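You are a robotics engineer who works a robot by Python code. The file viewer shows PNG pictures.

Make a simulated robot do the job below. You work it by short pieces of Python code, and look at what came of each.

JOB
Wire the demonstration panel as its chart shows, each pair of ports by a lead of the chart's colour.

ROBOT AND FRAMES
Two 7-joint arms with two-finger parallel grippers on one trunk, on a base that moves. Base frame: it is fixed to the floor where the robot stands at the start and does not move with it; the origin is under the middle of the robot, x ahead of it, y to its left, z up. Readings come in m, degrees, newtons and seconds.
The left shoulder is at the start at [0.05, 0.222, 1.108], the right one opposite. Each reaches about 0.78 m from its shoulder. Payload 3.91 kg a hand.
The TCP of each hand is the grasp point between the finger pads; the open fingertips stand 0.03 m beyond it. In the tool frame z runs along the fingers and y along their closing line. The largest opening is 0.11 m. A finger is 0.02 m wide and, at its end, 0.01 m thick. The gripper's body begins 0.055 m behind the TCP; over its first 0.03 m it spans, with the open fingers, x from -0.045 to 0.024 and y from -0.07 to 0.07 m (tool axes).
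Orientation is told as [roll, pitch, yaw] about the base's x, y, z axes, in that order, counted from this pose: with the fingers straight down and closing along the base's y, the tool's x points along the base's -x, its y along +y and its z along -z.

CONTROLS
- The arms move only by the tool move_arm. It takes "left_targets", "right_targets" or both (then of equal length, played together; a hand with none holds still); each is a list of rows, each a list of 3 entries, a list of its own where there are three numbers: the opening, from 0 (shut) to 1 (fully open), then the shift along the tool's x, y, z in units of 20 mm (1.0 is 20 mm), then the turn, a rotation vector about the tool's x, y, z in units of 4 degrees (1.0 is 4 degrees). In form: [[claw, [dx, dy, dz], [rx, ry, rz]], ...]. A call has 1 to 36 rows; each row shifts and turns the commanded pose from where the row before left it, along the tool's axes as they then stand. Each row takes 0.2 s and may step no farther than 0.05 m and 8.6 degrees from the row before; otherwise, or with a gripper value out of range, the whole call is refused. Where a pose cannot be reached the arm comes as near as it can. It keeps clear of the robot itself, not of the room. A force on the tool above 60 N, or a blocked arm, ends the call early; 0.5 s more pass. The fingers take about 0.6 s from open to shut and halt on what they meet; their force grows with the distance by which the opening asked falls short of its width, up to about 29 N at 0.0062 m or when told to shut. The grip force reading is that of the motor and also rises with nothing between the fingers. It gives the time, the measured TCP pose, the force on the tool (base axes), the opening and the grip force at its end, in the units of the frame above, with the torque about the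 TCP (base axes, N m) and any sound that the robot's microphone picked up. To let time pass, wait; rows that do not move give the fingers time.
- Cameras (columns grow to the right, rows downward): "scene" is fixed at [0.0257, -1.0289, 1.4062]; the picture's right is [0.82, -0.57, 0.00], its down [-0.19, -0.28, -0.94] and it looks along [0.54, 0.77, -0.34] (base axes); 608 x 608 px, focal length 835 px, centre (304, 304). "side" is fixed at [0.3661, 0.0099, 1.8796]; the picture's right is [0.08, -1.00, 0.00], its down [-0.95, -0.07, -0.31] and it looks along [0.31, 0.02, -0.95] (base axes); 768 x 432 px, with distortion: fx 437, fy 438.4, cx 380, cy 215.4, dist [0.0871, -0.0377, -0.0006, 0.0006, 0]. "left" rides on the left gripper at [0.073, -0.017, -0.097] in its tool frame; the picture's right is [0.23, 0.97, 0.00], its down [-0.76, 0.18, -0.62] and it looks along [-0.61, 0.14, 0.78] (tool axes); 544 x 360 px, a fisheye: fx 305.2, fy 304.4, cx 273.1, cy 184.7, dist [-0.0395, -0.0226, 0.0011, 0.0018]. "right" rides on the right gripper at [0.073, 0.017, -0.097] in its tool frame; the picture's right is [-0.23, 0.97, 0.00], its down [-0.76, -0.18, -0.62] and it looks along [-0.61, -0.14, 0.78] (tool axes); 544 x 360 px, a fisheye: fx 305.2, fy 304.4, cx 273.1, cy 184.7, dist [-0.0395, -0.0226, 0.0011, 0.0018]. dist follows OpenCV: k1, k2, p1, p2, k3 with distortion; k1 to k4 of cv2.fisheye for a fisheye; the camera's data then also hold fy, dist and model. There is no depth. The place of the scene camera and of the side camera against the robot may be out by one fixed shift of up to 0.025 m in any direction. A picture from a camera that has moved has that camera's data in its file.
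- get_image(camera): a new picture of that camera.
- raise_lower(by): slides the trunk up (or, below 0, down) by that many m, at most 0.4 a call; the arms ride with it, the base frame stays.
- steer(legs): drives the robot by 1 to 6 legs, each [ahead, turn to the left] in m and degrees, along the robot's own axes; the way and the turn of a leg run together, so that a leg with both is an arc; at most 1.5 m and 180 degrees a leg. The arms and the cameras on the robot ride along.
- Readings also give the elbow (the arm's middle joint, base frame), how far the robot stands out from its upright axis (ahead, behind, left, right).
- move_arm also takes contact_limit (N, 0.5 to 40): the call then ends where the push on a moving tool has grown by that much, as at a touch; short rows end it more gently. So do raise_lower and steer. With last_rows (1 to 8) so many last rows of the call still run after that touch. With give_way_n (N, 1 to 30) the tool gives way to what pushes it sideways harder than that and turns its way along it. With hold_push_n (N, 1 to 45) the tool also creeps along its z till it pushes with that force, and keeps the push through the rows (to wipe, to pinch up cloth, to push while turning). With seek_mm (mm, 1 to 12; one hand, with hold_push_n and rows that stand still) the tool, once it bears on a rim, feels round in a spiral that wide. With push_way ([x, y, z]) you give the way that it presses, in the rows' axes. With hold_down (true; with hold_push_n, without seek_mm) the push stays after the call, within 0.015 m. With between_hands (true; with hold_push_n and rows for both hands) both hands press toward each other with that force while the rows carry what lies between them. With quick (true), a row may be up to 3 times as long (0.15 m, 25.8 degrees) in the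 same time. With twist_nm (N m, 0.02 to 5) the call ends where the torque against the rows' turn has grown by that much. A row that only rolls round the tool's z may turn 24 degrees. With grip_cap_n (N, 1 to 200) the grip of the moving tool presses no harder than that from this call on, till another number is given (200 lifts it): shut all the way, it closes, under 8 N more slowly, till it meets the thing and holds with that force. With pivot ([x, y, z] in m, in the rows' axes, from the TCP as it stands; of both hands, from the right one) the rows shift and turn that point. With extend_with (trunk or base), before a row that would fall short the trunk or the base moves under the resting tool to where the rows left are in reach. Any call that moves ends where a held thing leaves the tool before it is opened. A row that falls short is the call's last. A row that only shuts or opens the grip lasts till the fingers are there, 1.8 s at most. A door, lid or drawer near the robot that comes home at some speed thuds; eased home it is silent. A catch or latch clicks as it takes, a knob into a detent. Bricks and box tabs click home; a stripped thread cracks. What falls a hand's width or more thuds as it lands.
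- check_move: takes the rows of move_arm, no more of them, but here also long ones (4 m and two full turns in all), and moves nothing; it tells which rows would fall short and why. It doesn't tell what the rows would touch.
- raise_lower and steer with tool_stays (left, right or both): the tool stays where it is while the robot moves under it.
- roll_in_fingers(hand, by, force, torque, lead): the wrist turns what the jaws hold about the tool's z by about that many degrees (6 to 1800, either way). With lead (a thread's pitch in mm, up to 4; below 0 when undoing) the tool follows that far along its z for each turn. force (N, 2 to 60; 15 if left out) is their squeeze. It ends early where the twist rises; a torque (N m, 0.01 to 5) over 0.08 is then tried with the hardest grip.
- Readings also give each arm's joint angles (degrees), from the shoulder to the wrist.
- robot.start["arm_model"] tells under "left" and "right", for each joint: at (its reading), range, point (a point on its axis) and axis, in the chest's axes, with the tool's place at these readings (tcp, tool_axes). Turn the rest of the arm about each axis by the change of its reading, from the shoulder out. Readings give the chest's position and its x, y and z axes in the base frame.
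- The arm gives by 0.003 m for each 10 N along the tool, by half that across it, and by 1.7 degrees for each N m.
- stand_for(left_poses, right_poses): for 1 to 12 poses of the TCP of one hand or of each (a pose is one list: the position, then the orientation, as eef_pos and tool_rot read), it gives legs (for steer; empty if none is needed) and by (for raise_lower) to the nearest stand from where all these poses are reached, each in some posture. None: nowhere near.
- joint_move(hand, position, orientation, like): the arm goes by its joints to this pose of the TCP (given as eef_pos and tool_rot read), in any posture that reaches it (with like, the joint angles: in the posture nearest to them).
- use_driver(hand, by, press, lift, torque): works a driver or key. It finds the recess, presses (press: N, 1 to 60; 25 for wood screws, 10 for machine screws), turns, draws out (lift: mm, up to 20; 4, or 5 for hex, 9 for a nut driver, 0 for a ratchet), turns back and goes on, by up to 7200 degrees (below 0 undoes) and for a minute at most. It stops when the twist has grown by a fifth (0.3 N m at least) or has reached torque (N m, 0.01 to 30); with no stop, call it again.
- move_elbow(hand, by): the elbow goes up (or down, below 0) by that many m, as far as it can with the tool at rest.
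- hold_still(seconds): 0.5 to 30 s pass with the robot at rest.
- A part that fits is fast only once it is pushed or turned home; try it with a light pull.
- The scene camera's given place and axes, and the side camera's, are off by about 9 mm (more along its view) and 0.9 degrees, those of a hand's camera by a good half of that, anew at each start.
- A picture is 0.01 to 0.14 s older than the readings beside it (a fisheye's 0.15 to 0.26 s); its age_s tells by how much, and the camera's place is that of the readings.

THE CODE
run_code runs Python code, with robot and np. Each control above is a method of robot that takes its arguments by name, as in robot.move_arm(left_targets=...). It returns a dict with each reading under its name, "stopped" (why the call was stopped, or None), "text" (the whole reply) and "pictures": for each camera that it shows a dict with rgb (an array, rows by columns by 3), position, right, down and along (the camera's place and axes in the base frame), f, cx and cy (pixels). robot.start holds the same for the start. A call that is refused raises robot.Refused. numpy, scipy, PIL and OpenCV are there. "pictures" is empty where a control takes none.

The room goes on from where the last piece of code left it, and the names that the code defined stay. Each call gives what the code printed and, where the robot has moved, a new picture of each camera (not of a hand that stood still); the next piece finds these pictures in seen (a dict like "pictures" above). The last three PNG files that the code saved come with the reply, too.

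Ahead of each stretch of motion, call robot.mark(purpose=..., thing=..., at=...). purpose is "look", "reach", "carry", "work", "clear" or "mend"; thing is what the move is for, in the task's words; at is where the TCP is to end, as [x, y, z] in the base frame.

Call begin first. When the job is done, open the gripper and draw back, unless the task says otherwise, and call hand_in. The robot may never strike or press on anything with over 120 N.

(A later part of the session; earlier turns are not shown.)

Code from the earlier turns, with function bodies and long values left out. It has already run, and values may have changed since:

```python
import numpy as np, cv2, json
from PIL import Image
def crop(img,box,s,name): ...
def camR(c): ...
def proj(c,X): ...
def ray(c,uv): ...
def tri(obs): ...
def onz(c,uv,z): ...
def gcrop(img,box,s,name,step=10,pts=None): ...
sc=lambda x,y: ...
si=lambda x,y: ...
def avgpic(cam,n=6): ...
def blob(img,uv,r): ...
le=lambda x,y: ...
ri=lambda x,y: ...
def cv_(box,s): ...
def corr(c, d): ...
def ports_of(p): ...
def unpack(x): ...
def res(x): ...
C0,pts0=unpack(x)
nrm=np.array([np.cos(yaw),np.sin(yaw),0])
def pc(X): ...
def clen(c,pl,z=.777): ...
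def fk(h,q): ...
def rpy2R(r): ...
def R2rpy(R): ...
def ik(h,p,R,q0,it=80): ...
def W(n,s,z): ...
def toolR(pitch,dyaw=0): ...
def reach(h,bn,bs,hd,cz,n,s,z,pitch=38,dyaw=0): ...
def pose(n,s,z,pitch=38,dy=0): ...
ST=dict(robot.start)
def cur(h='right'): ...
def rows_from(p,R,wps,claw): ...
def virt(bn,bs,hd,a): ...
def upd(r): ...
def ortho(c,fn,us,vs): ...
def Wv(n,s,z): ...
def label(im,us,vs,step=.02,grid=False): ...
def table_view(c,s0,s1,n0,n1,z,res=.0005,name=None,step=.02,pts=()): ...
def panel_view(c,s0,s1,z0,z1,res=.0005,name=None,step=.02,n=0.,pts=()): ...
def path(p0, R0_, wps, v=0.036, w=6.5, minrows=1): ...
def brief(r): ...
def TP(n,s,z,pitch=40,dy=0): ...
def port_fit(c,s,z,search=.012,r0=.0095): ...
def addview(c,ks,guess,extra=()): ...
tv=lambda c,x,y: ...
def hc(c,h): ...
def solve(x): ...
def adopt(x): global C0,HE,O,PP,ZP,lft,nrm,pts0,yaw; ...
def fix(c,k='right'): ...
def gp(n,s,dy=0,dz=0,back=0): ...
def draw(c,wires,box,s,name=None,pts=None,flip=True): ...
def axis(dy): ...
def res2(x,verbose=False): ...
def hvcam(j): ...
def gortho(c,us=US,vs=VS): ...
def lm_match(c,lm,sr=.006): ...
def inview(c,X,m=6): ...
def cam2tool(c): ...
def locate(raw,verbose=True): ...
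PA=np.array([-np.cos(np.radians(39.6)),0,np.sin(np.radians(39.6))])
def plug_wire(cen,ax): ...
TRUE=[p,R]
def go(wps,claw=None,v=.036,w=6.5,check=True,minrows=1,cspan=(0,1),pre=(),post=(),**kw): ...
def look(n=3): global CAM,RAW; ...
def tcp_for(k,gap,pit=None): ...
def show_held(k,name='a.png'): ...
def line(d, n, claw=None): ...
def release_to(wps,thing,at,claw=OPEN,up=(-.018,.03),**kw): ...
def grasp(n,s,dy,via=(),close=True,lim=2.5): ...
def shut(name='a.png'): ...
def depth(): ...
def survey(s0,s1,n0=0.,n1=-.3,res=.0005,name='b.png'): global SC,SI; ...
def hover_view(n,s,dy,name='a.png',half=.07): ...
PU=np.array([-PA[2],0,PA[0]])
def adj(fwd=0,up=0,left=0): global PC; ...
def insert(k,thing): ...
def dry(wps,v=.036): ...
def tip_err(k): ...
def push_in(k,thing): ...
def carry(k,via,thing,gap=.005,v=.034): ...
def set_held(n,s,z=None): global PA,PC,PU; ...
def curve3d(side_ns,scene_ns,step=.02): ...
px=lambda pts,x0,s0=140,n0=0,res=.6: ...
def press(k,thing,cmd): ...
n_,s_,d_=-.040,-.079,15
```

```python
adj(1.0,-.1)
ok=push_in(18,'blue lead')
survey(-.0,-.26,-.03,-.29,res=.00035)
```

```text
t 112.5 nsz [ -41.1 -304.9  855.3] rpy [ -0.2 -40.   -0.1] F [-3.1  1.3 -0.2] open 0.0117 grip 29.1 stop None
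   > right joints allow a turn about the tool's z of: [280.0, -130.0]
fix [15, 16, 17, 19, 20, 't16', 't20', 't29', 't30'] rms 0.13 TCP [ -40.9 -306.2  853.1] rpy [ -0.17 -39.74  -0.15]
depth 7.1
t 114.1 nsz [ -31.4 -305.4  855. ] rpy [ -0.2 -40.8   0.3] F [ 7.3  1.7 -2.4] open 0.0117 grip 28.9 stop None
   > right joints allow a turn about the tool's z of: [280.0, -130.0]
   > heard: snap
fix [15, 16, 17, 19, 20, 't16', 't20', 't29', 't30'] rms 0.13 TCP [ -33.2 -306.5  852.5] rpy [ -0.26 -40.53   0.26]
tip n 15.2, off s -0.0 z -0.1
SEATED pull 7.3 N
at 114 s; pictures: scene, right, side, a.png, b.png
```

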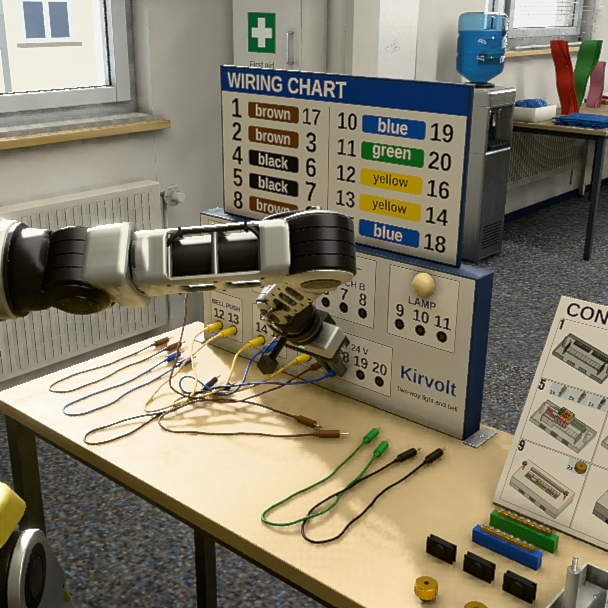

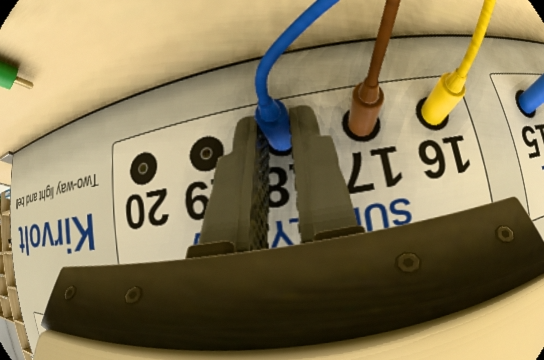

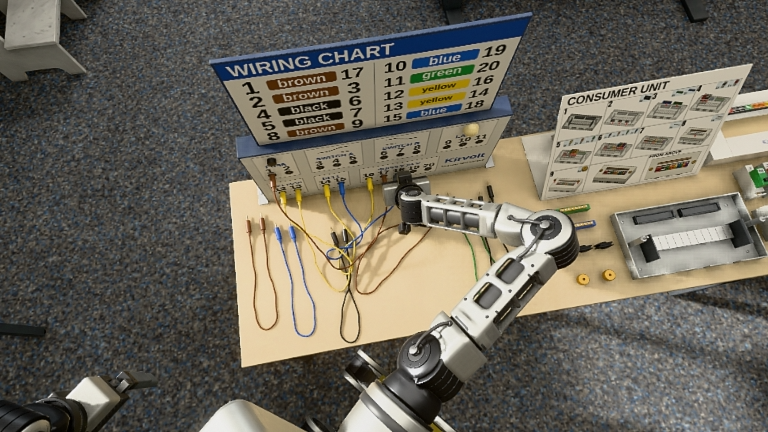

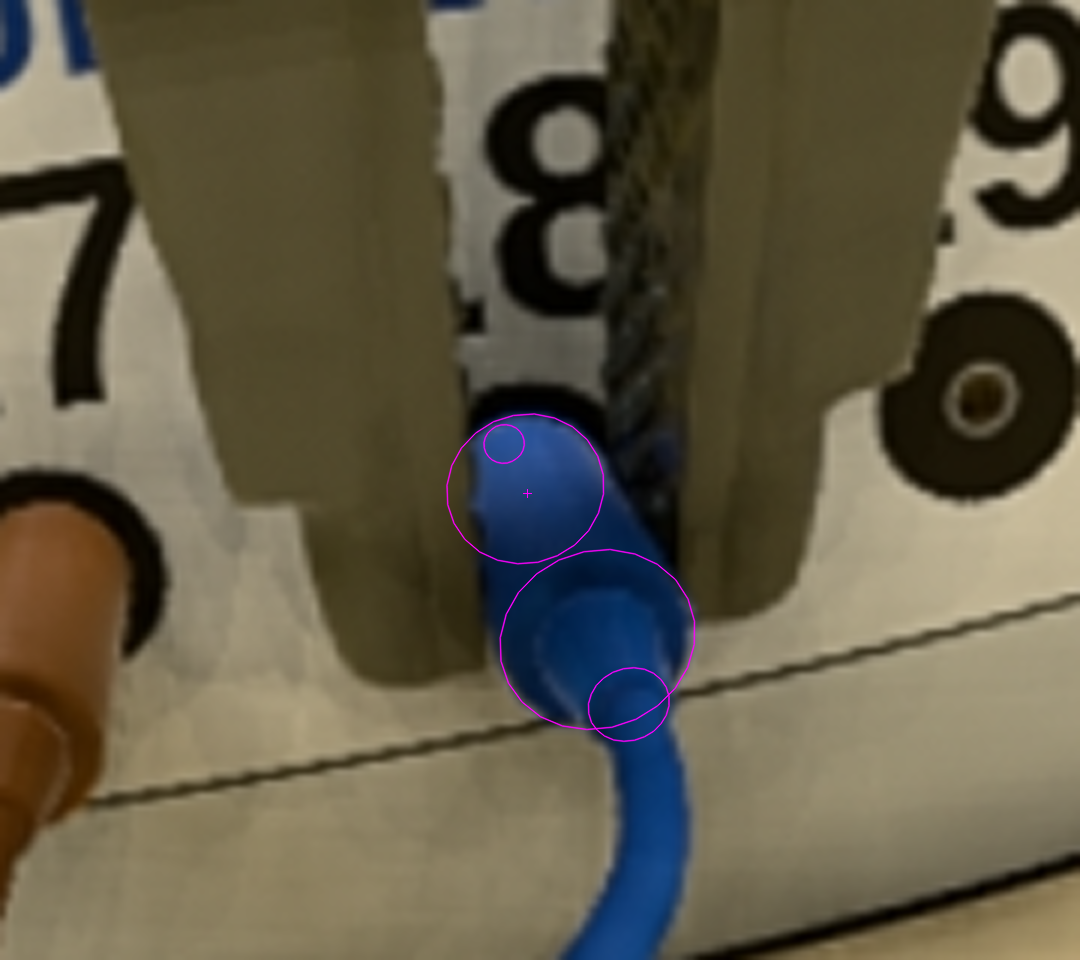

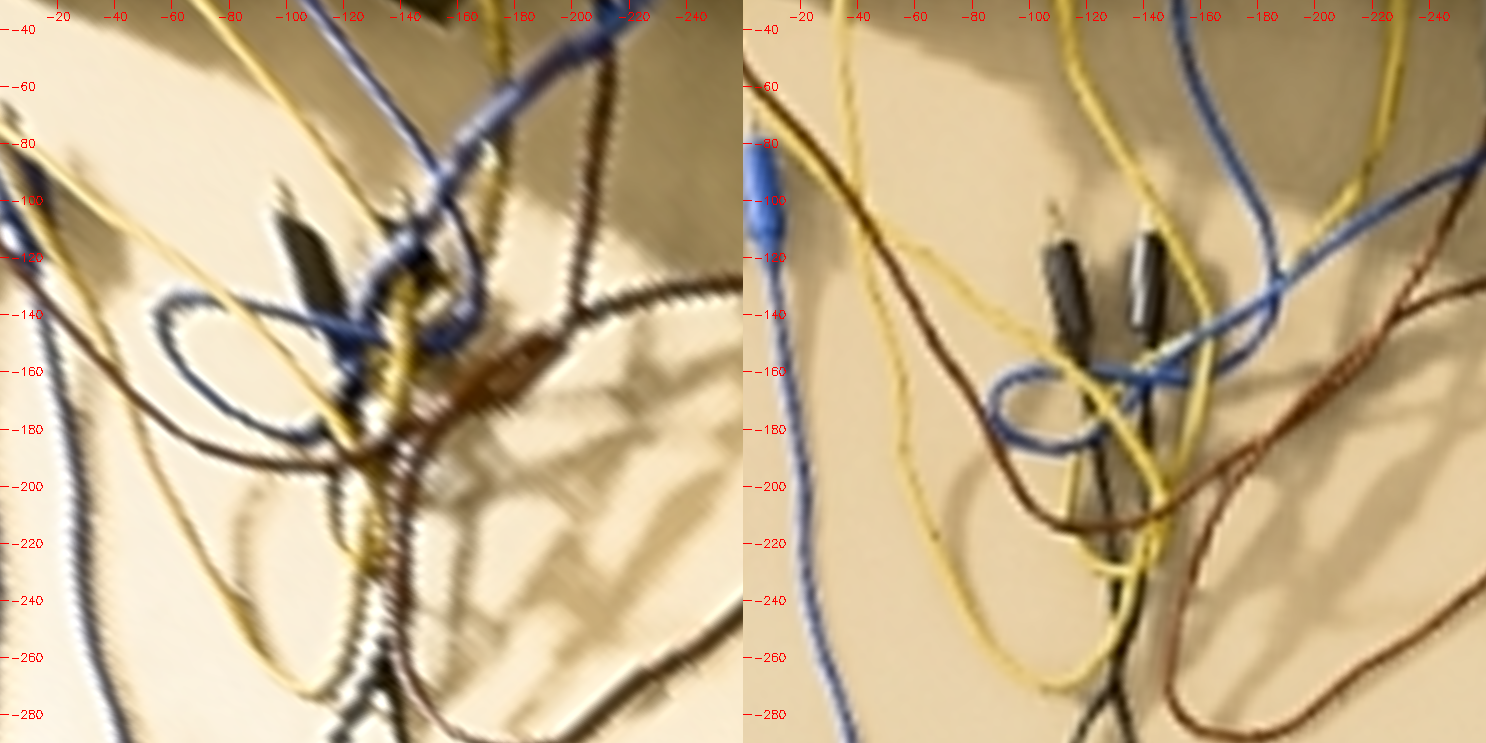

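```python
n_,s_,d_=-.127,-.141,2
r=release_to([TP(-.085,-.26,.897,40,0),TP(-.14,-.16,.885,40,2),gp(n_,s_+.012,d_,dz=.052,back=.005)],'black lead for 4-6, first plug',gp(n_,s_,d_)[0],claw=.019/.11,up=(-.014,.034))
look(); hover_view(n_,s_,-3); _=draw(CAM,[],(100,0,460,200),4,'c.png')
```

```text
t 117.8 nsz [-155.2 -126.8  860.1] rpy [  0.3 -39.7   1.8] F [-0.1 -0.6 -0.4] open 0.0188 grip 0.1 stop None
   > right joints allow a turn about the tool's z of: [270.0, -100.0]
fix [12, 13, 15, 17, 18, 19, 20, 't13', 't17', 't18', 't19', 't20', 't28', 't29', 't30'] rms 0.09 TCP [-153.9 -128.2  858.7] rpy [  0.32 -39.68   1.76]
at 118 s; pictures: scene, right, side, a.png, c.png
```

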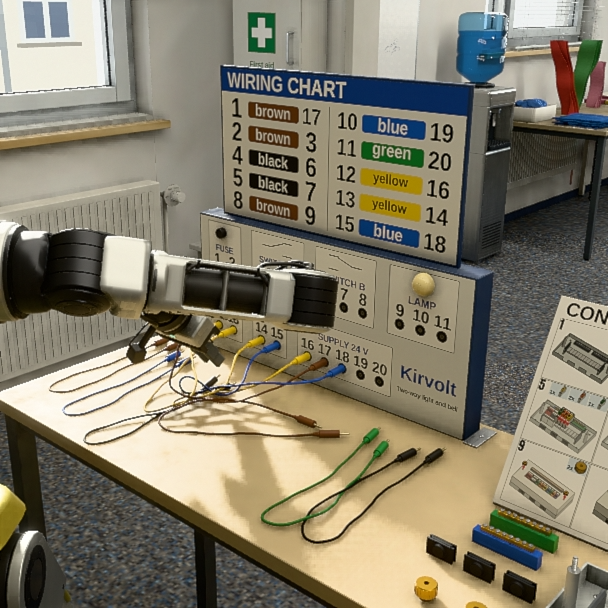

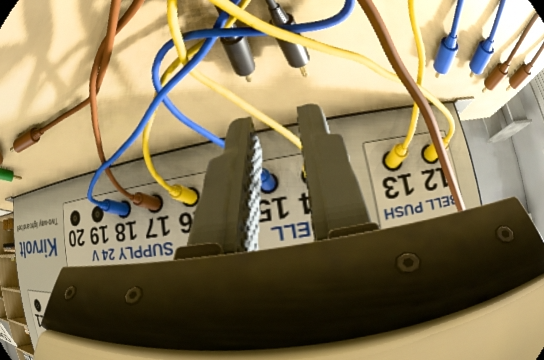

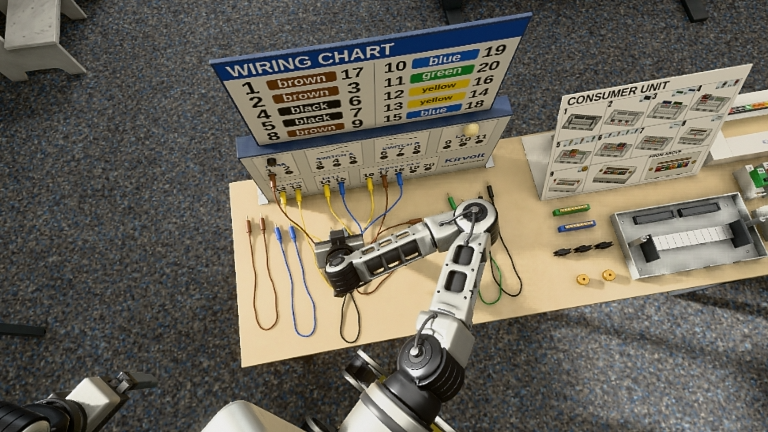

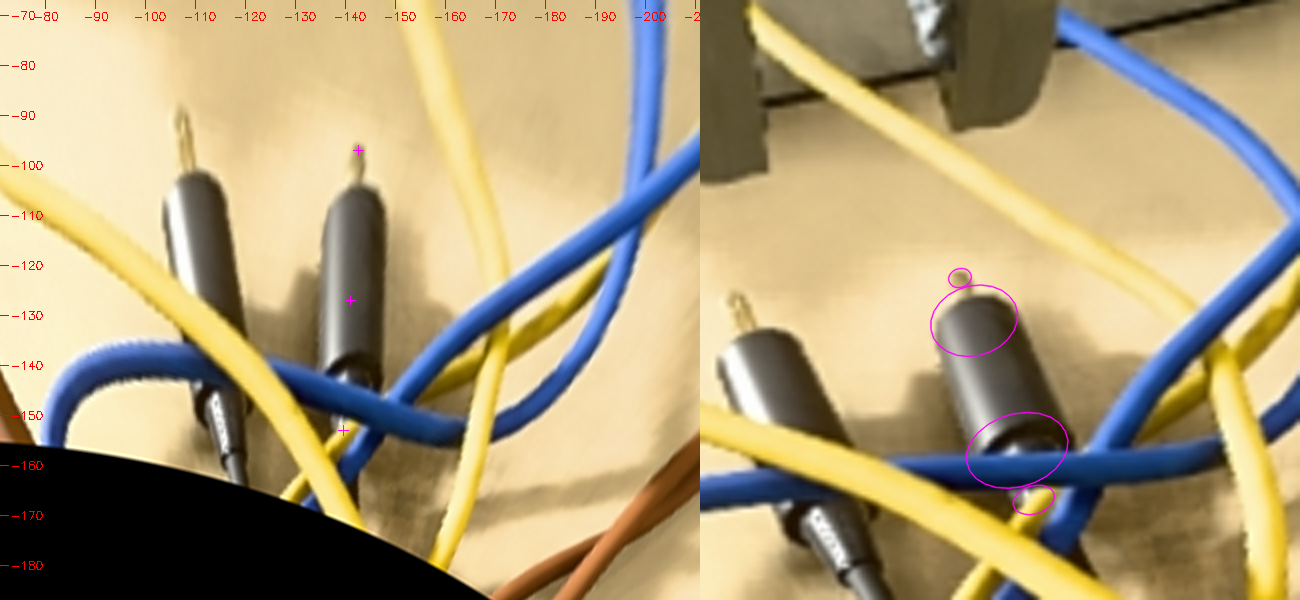

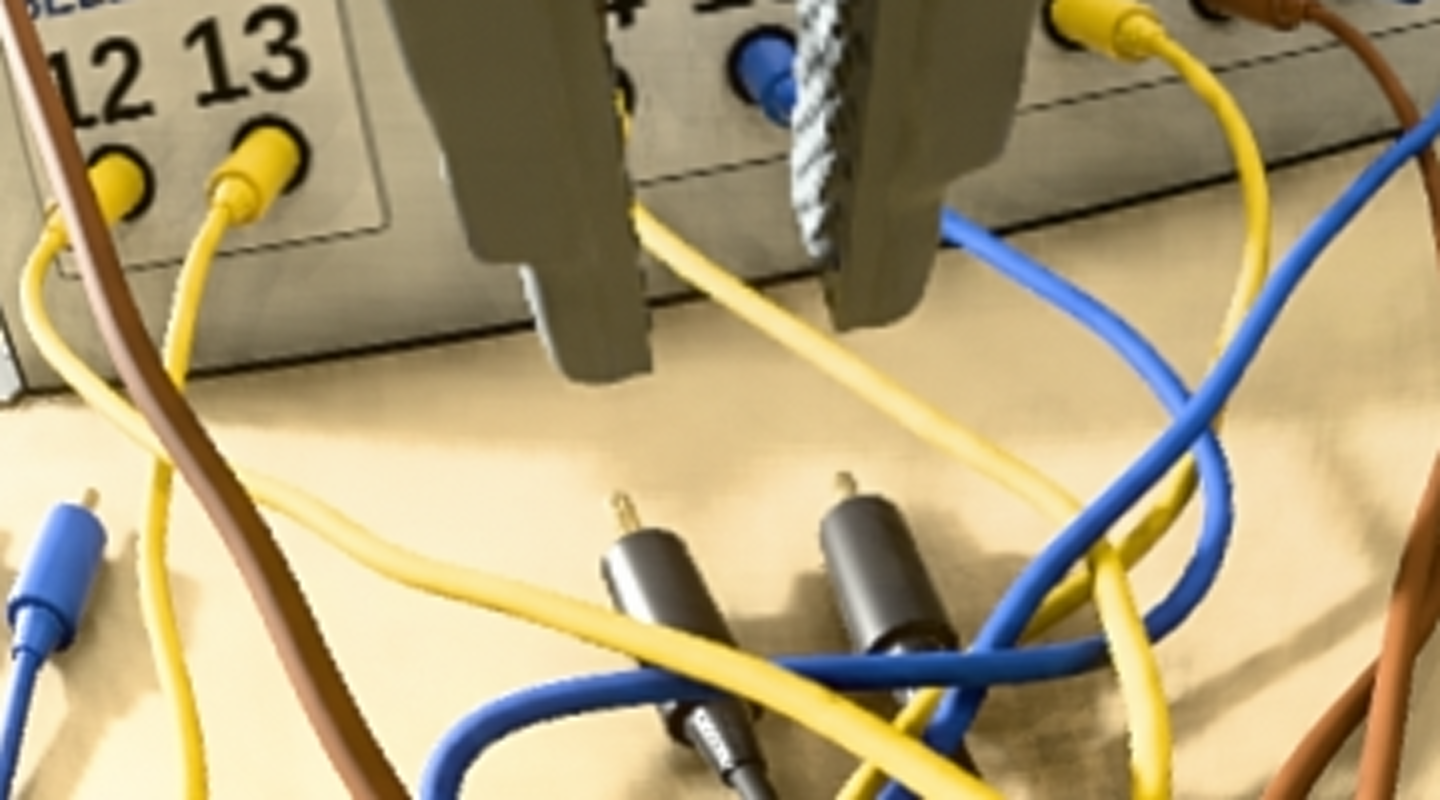

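```python
n_,s_,d_=-.1278,-.1413,-1
r=go([gp(n_,s_+.005,d_,dz=.028,back=.003),gp(n_,s_+.004,d_,dz=.016,back=.002),gp(n_,s_,d_,dz=.010),gp(n_,s_,d_,dz=-.0035)],v=.005,contact_limit=2.5)
look(2); _=draw(CAM,[],(130,20,430,220),4,'c.png')
```

```text
t 121.3 nsz [-144.7 -140.8  807.9] rpy [ -0.2 -40.1  -1.1] F [0.3 0.4 0.9] open 0.0184 grip 0.0 stop stopped in row 14 (right hand): the force on the tool changed by as much as was asked; the commanded pose now lies on the row's line, as far along as the tool got
   > right joints allow a turn about the tool's z of: [250.0, -100.0]
   > stopped in row 14 (right hand): the force on the tool changed by as much as was asked; the commanded pose now lies on the row's line, as far along as the tool got
fix [13, 15, 19, 20] rms 0.08 TCP [-144.7 -140.7  807.2] rpy [ -0.14 -39.93  -1.12]
at 121 s; pictures: scene, right, side, c.png
```

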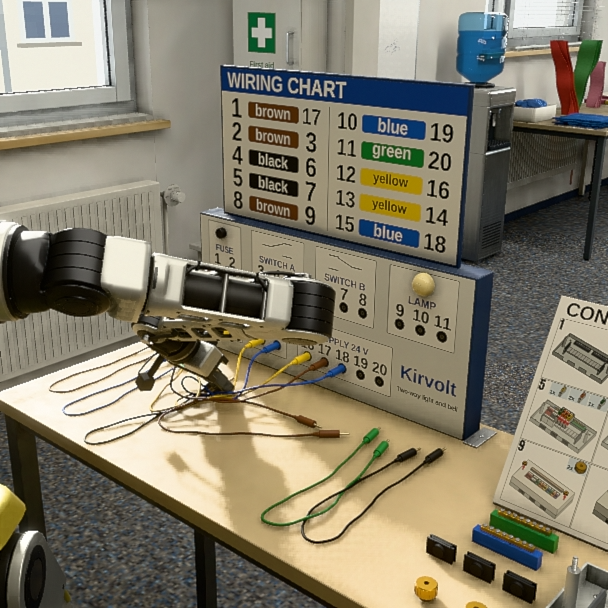

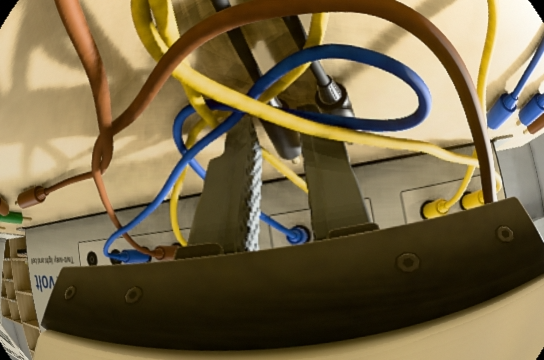

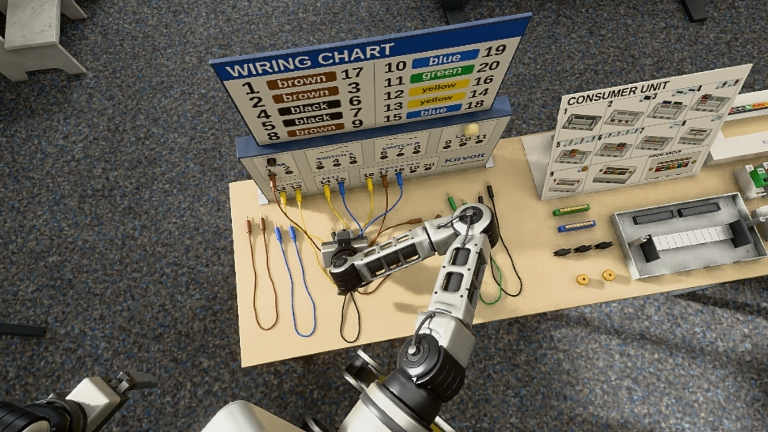

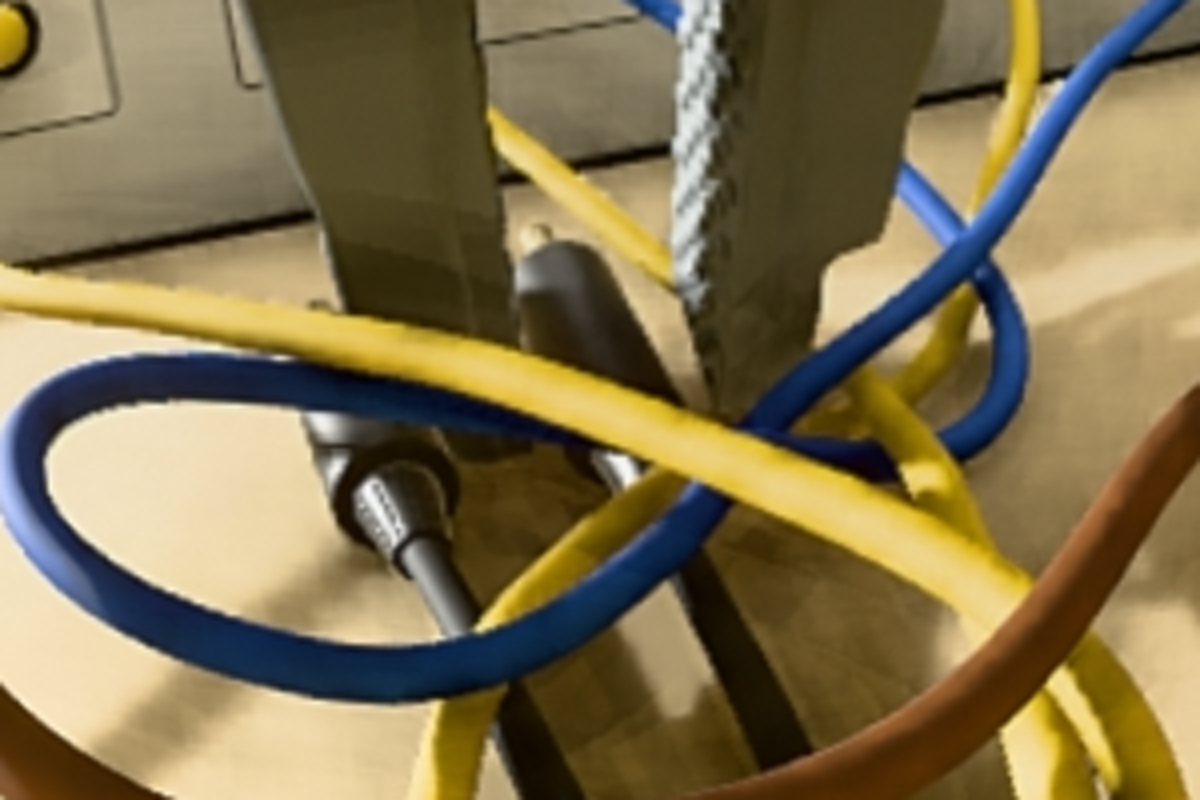

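```python
shut('c.png'); set_held(n_,s_)
if .0105<ST['right_opening']<.0125:
    r=carry(6,[TP(-.148,-.137,.819,40,1),TP(-.147,-.129,.84,40,2),TP(-.125,-.16,.905,40,-2),TP(-.09,-.245,.958,40,-2)],'black lead',gap=.007,v=.026)
survey(.06,-.42,0,-.4,res=.0006)
```

```text
t 121.8 nsz [-144.6 -141.   807.9] rpy [ -0.2 -40.2  -1.1] F [ 0.9 -0.   1.1] open 0.0117 grip 28.9 stop None
   > right joints allow a turn about the tool's z of: [250.0, -100.0]
fix [13, 19, 20] rms 0.04 TCP [-144.5 -140.9  807.2] rpy [ -0.21 -39.95  -1.08]
held: fwd 16.7 up -23.9 pitch 39.95
t 125.3 nsz [ -53.2 -266.1  967.6] rpy [  0.1 -40.2  -0.3] F [-0.2 -0.1 -0.4] open 0.0117 grip 28.8 stop None
   > right joints allow a turn about the tool's z of: [280.0, -70.0]
fix [3, 4, 5, 7, 8, 9, 10, 11, 18, 19, 20, 't3', 't4', 't5', 't8', 't9', 't10', 't11', 't13', 't19', 't20', 't26', 't29', 't30'] rms 0.14 TCP [ -53.6 -267.3  964.7] rpy [  0.16 -39.95  -0.27]
tip n -6.9, off s -0.5 z -0.0
[54.7, 106.7, -59.9, 126.5, -123.6, 66.3, -105.0] [[-0.3202 -0.512   1.1554]]
at 125 s; pictures: scene, right, side, c.png, a.png, b.png
```

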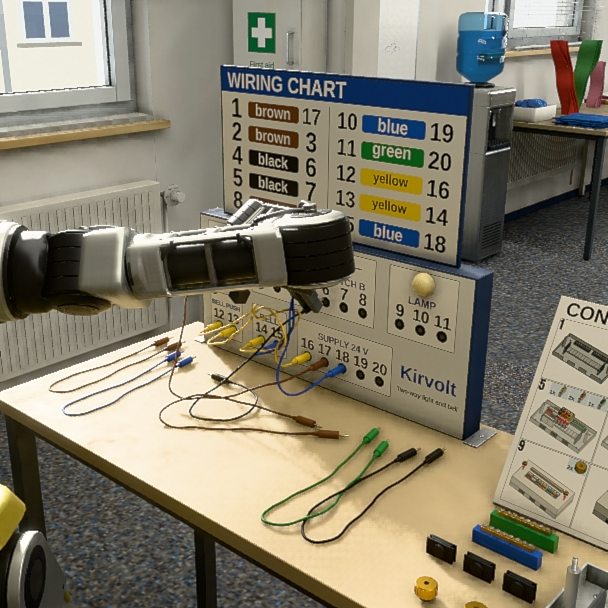

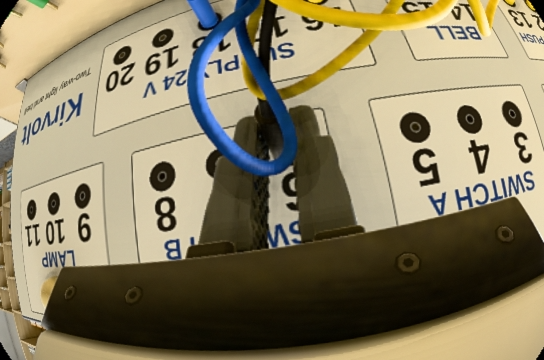

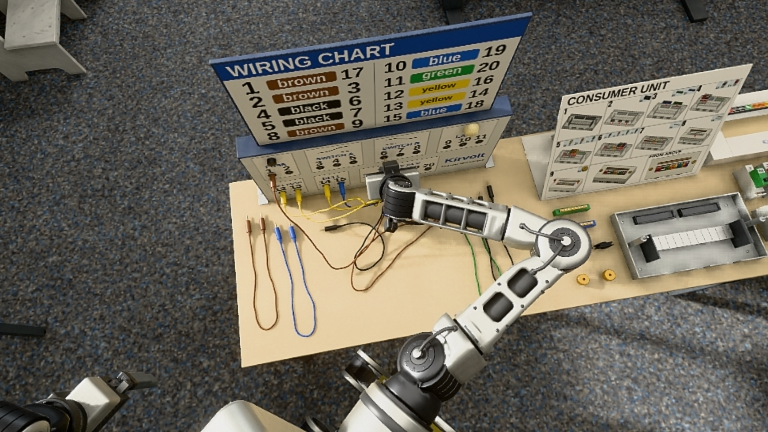

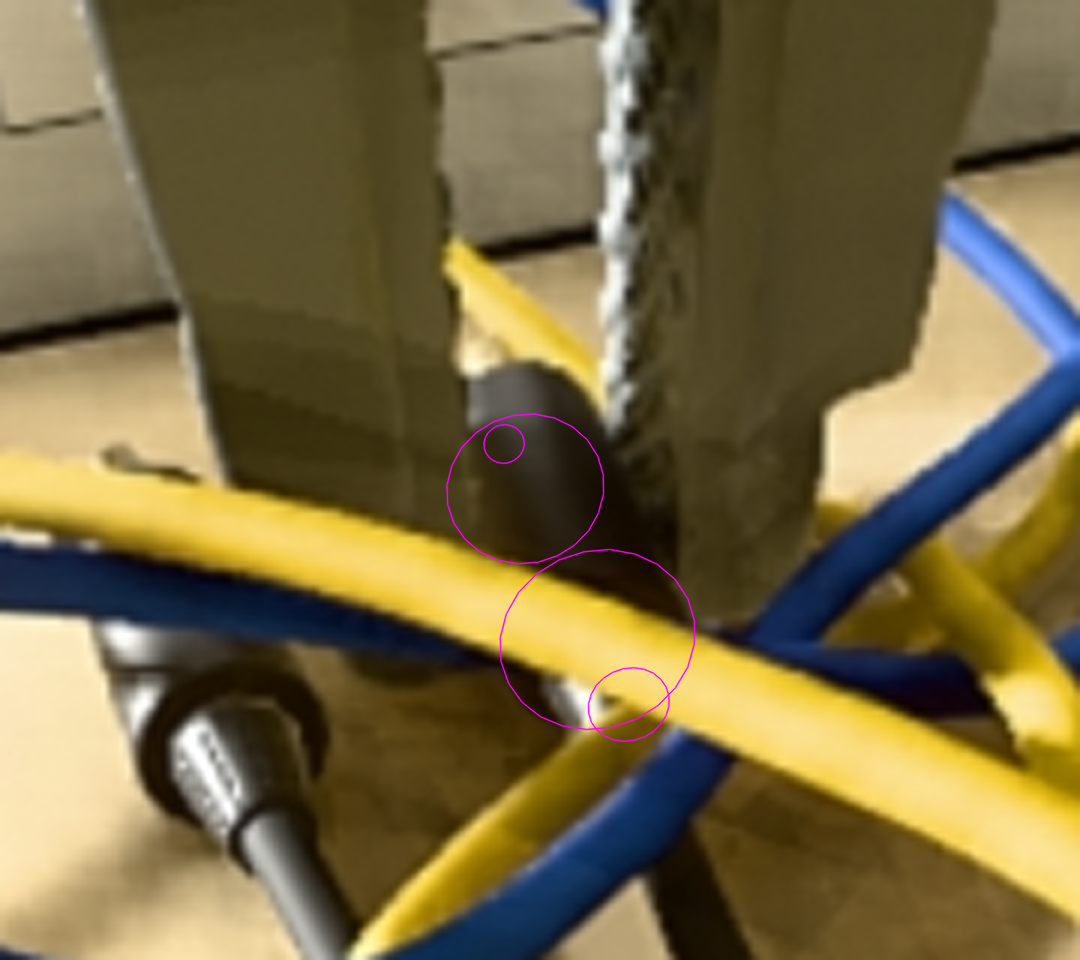

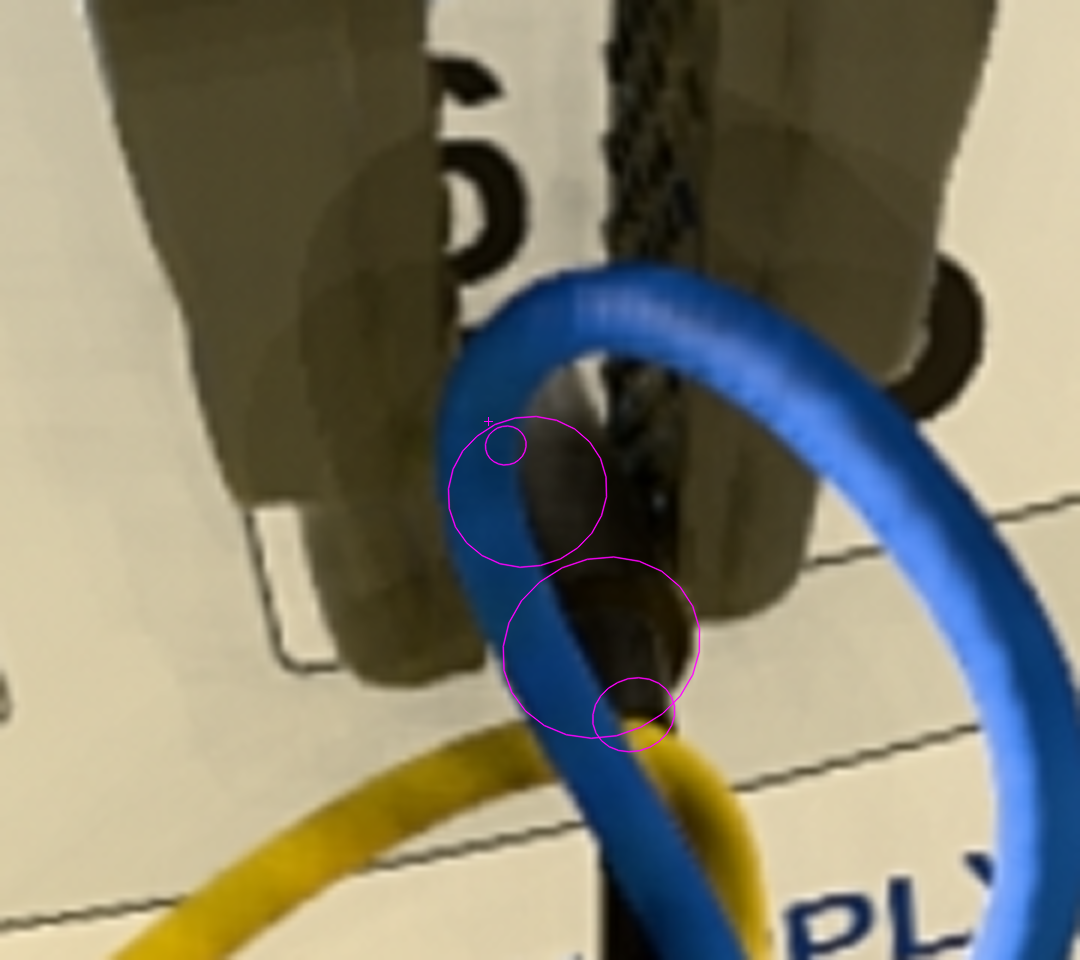

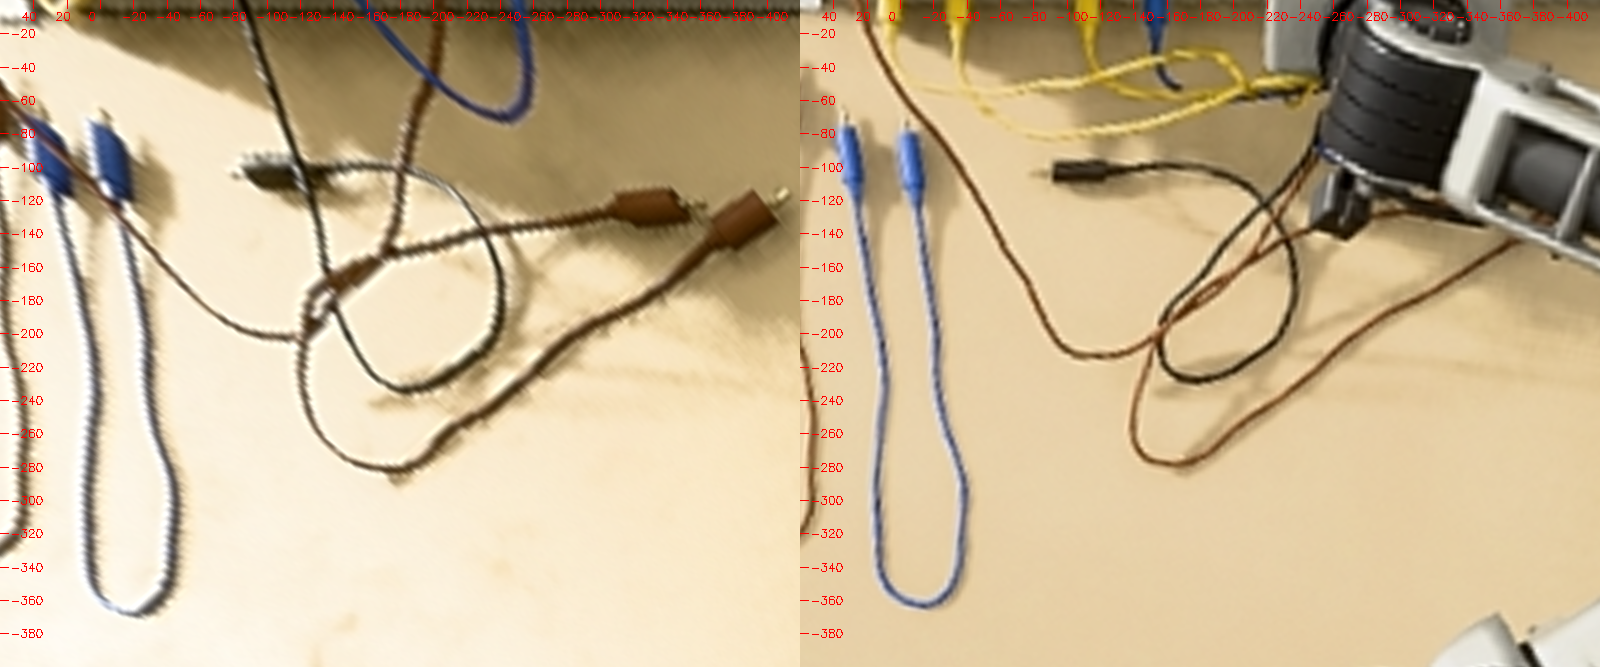

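```python
_=gcrop(SC['rgb'],(150,260,370,450),7,'b.png')
_=draw(CAM,[],(150,0,544,250),4,'c.png')
c=dict(CAM); g=(np.clip(CAM['rgb']/255.,0,1)**.55*255).astype(np.uint8); c['rgb']=g
a=draw(c,[],(240,90,320,180),9)
c2=dict(c); c2['rgb']=g
Image.fromarray(a).save('a.png')
print(ST['right_contact_force'],ST['right_wrist_torque'])
```

```text
[-0.2, -0.2, -0.4] [0.04, 0.0, -0.02]
at 125 s; pictures: b.png, c.png, a.png
```

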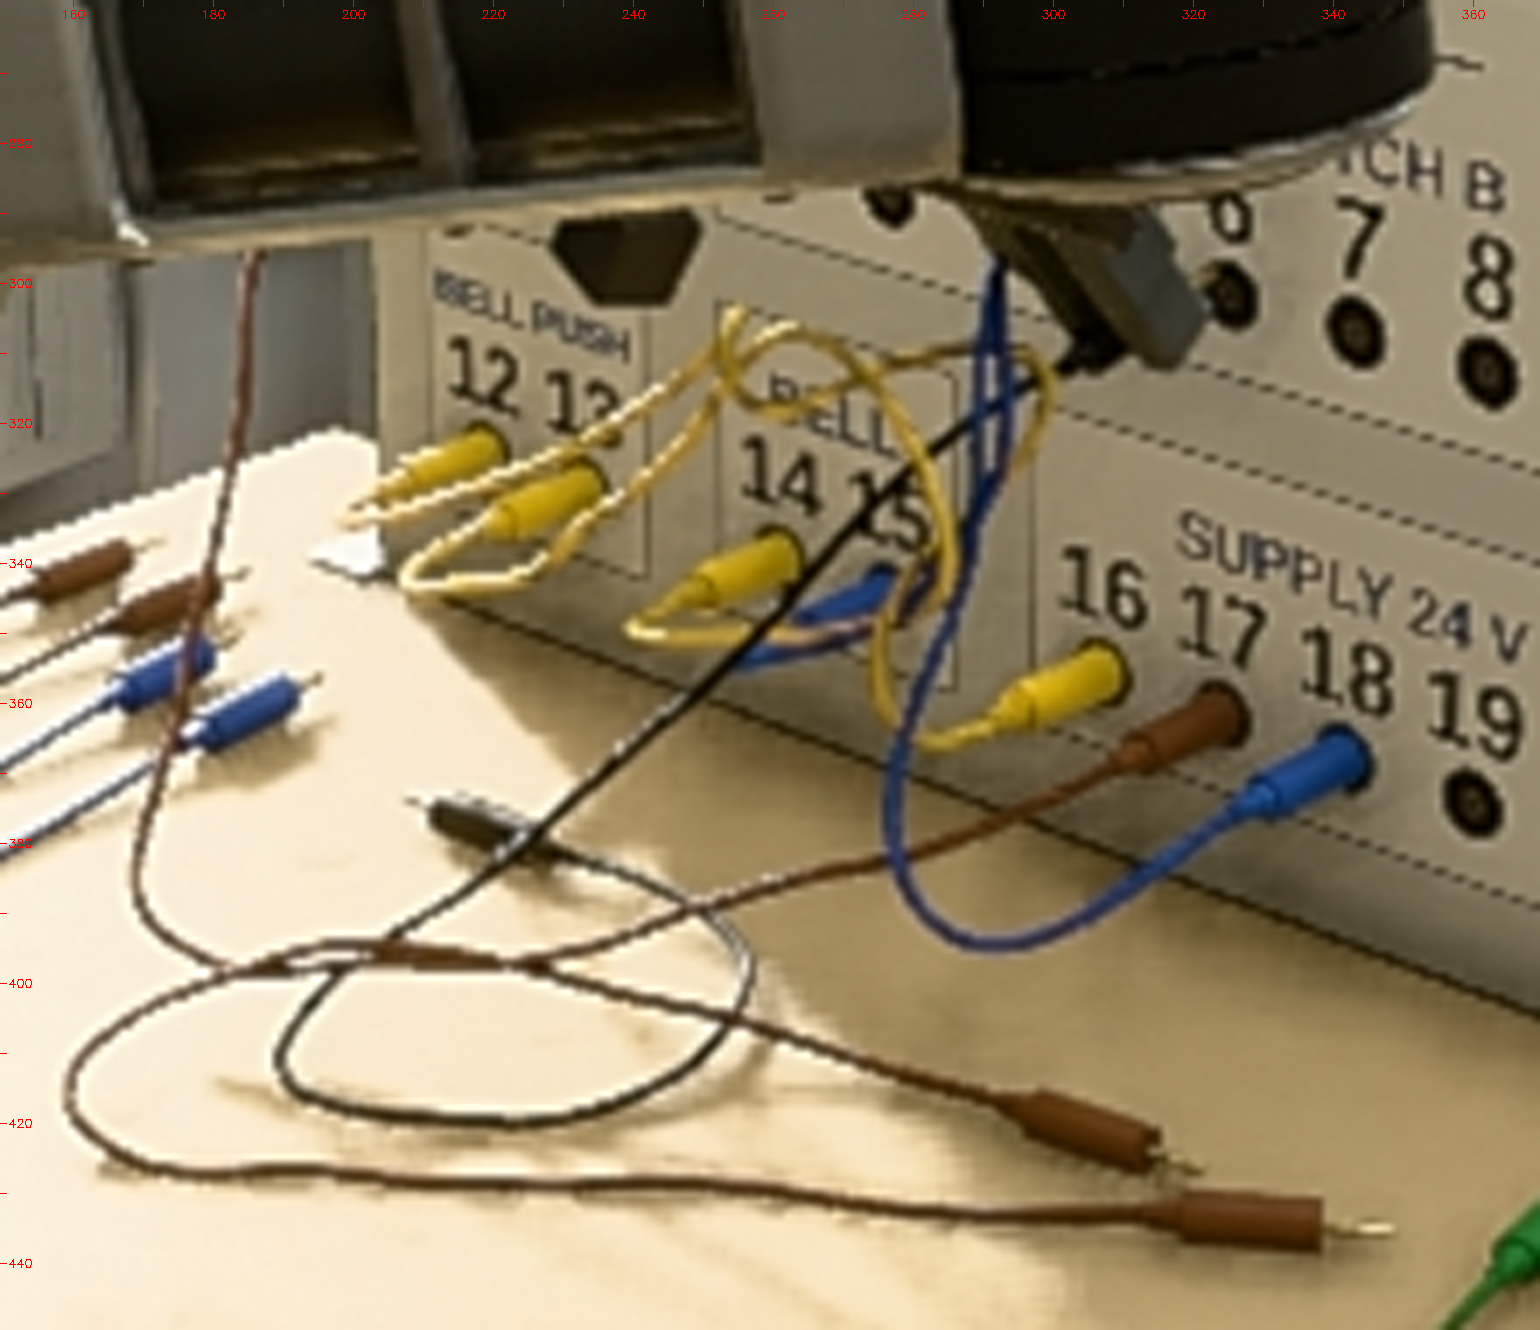

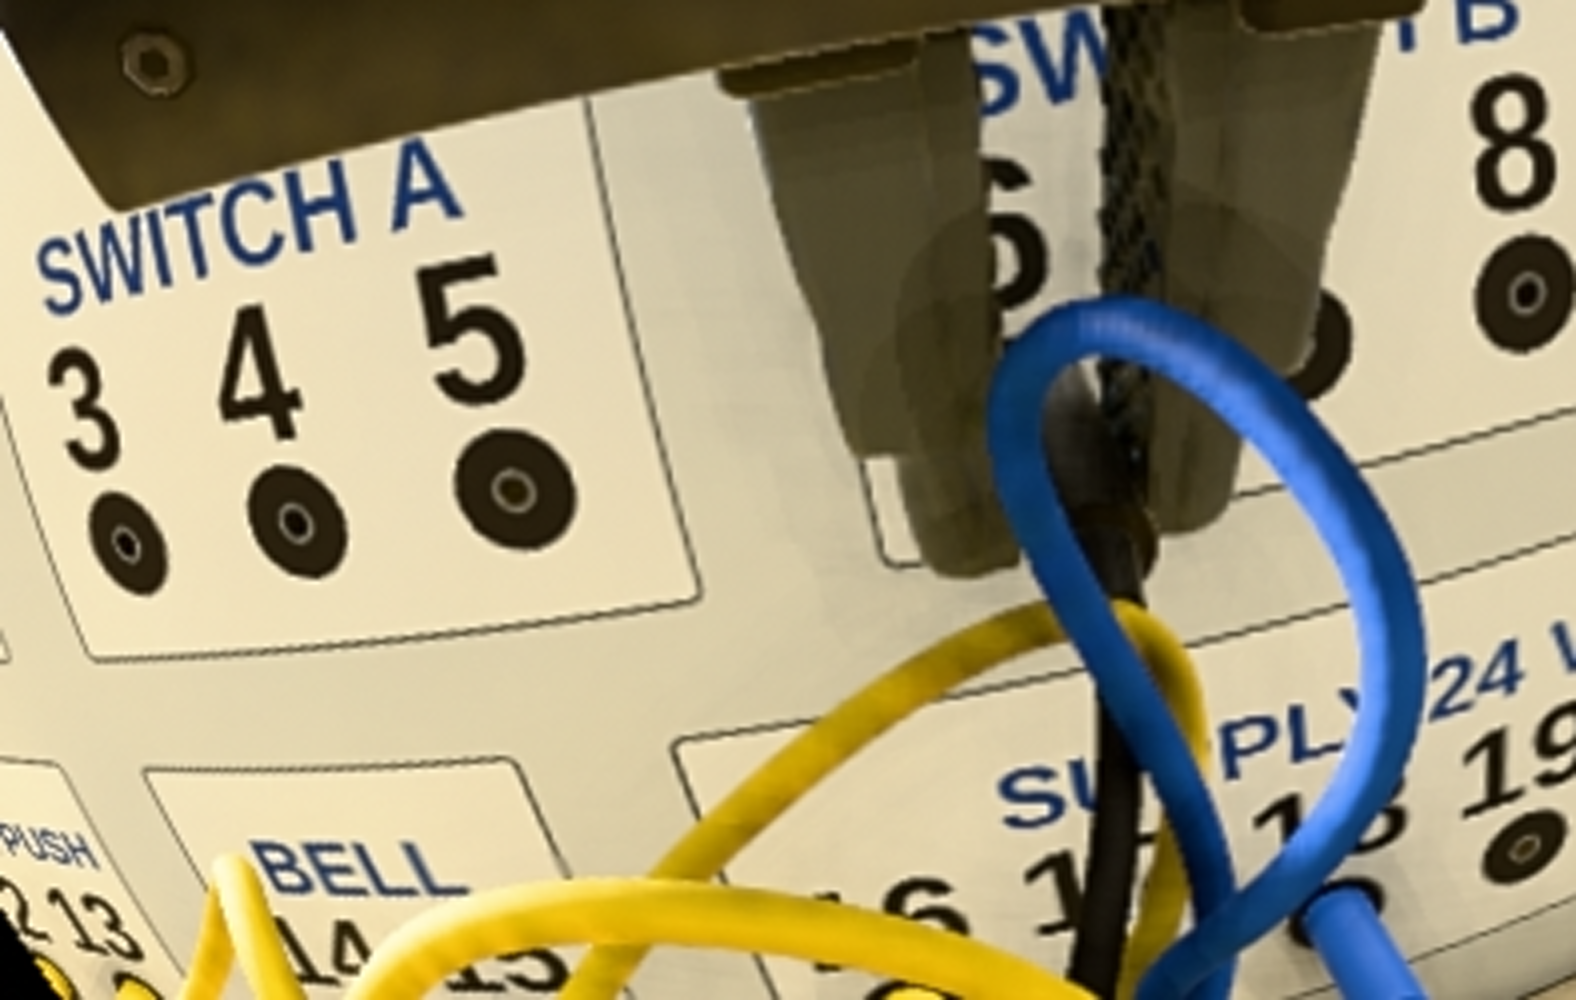

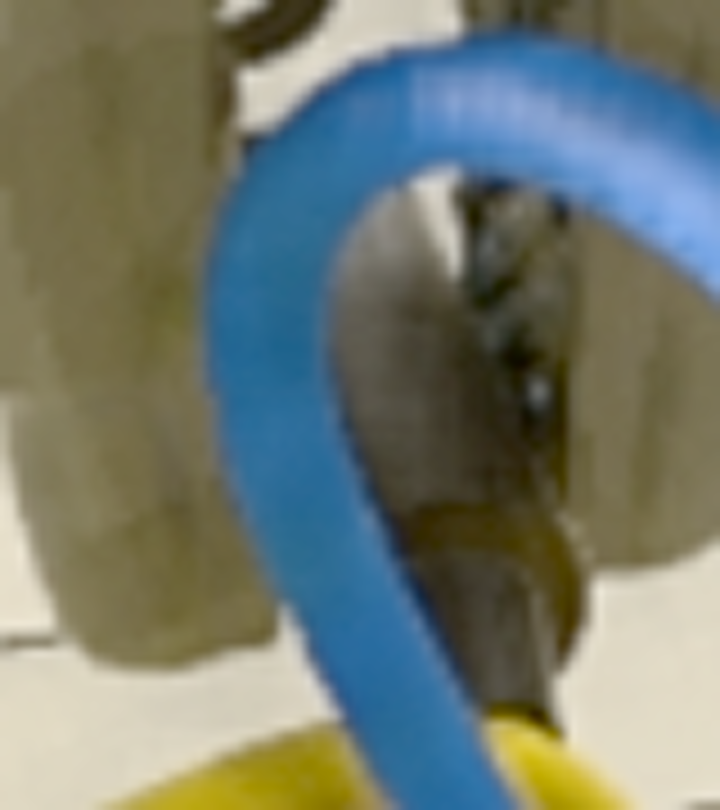

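```python
SC=fix(avgpic('scene',8),'scene')
def wire_t(f,u,pit,y=-.0001):
    a=PA*np.cos(np.radians(pit))+PU*np.sin(np.radians(pit)); return f*PA+u*PU+np.array([0,y,0]),a
p,R=TRUE
g=dict(SC); g['rgb']=(np.clip(SC['rgb']/255.,0,1)**.6*255).astype(np.uint8)
out=[]
for f,u,pit in [(.0155,-.0217,10.4)]:
    ce,ax=wire_t(f,u,pit); wr=plug_wire(p+R@ce,R@ax)
    a=draw(g,wr,(285,280,335,325),16,flip=False,pts=proj(SC,[pts0[('P',6)]])); a0=draw(g,[],(285,280,335,325),16,flip=False)
    b=draw(c,wr,(240,90,320,180),8)
    Image.fromarray(np.hstack([a0,a])).save('a.png'); Image.fromarray(b).save('b.png')
```

```text
at 125 s; pictures: a.png, b.png
```

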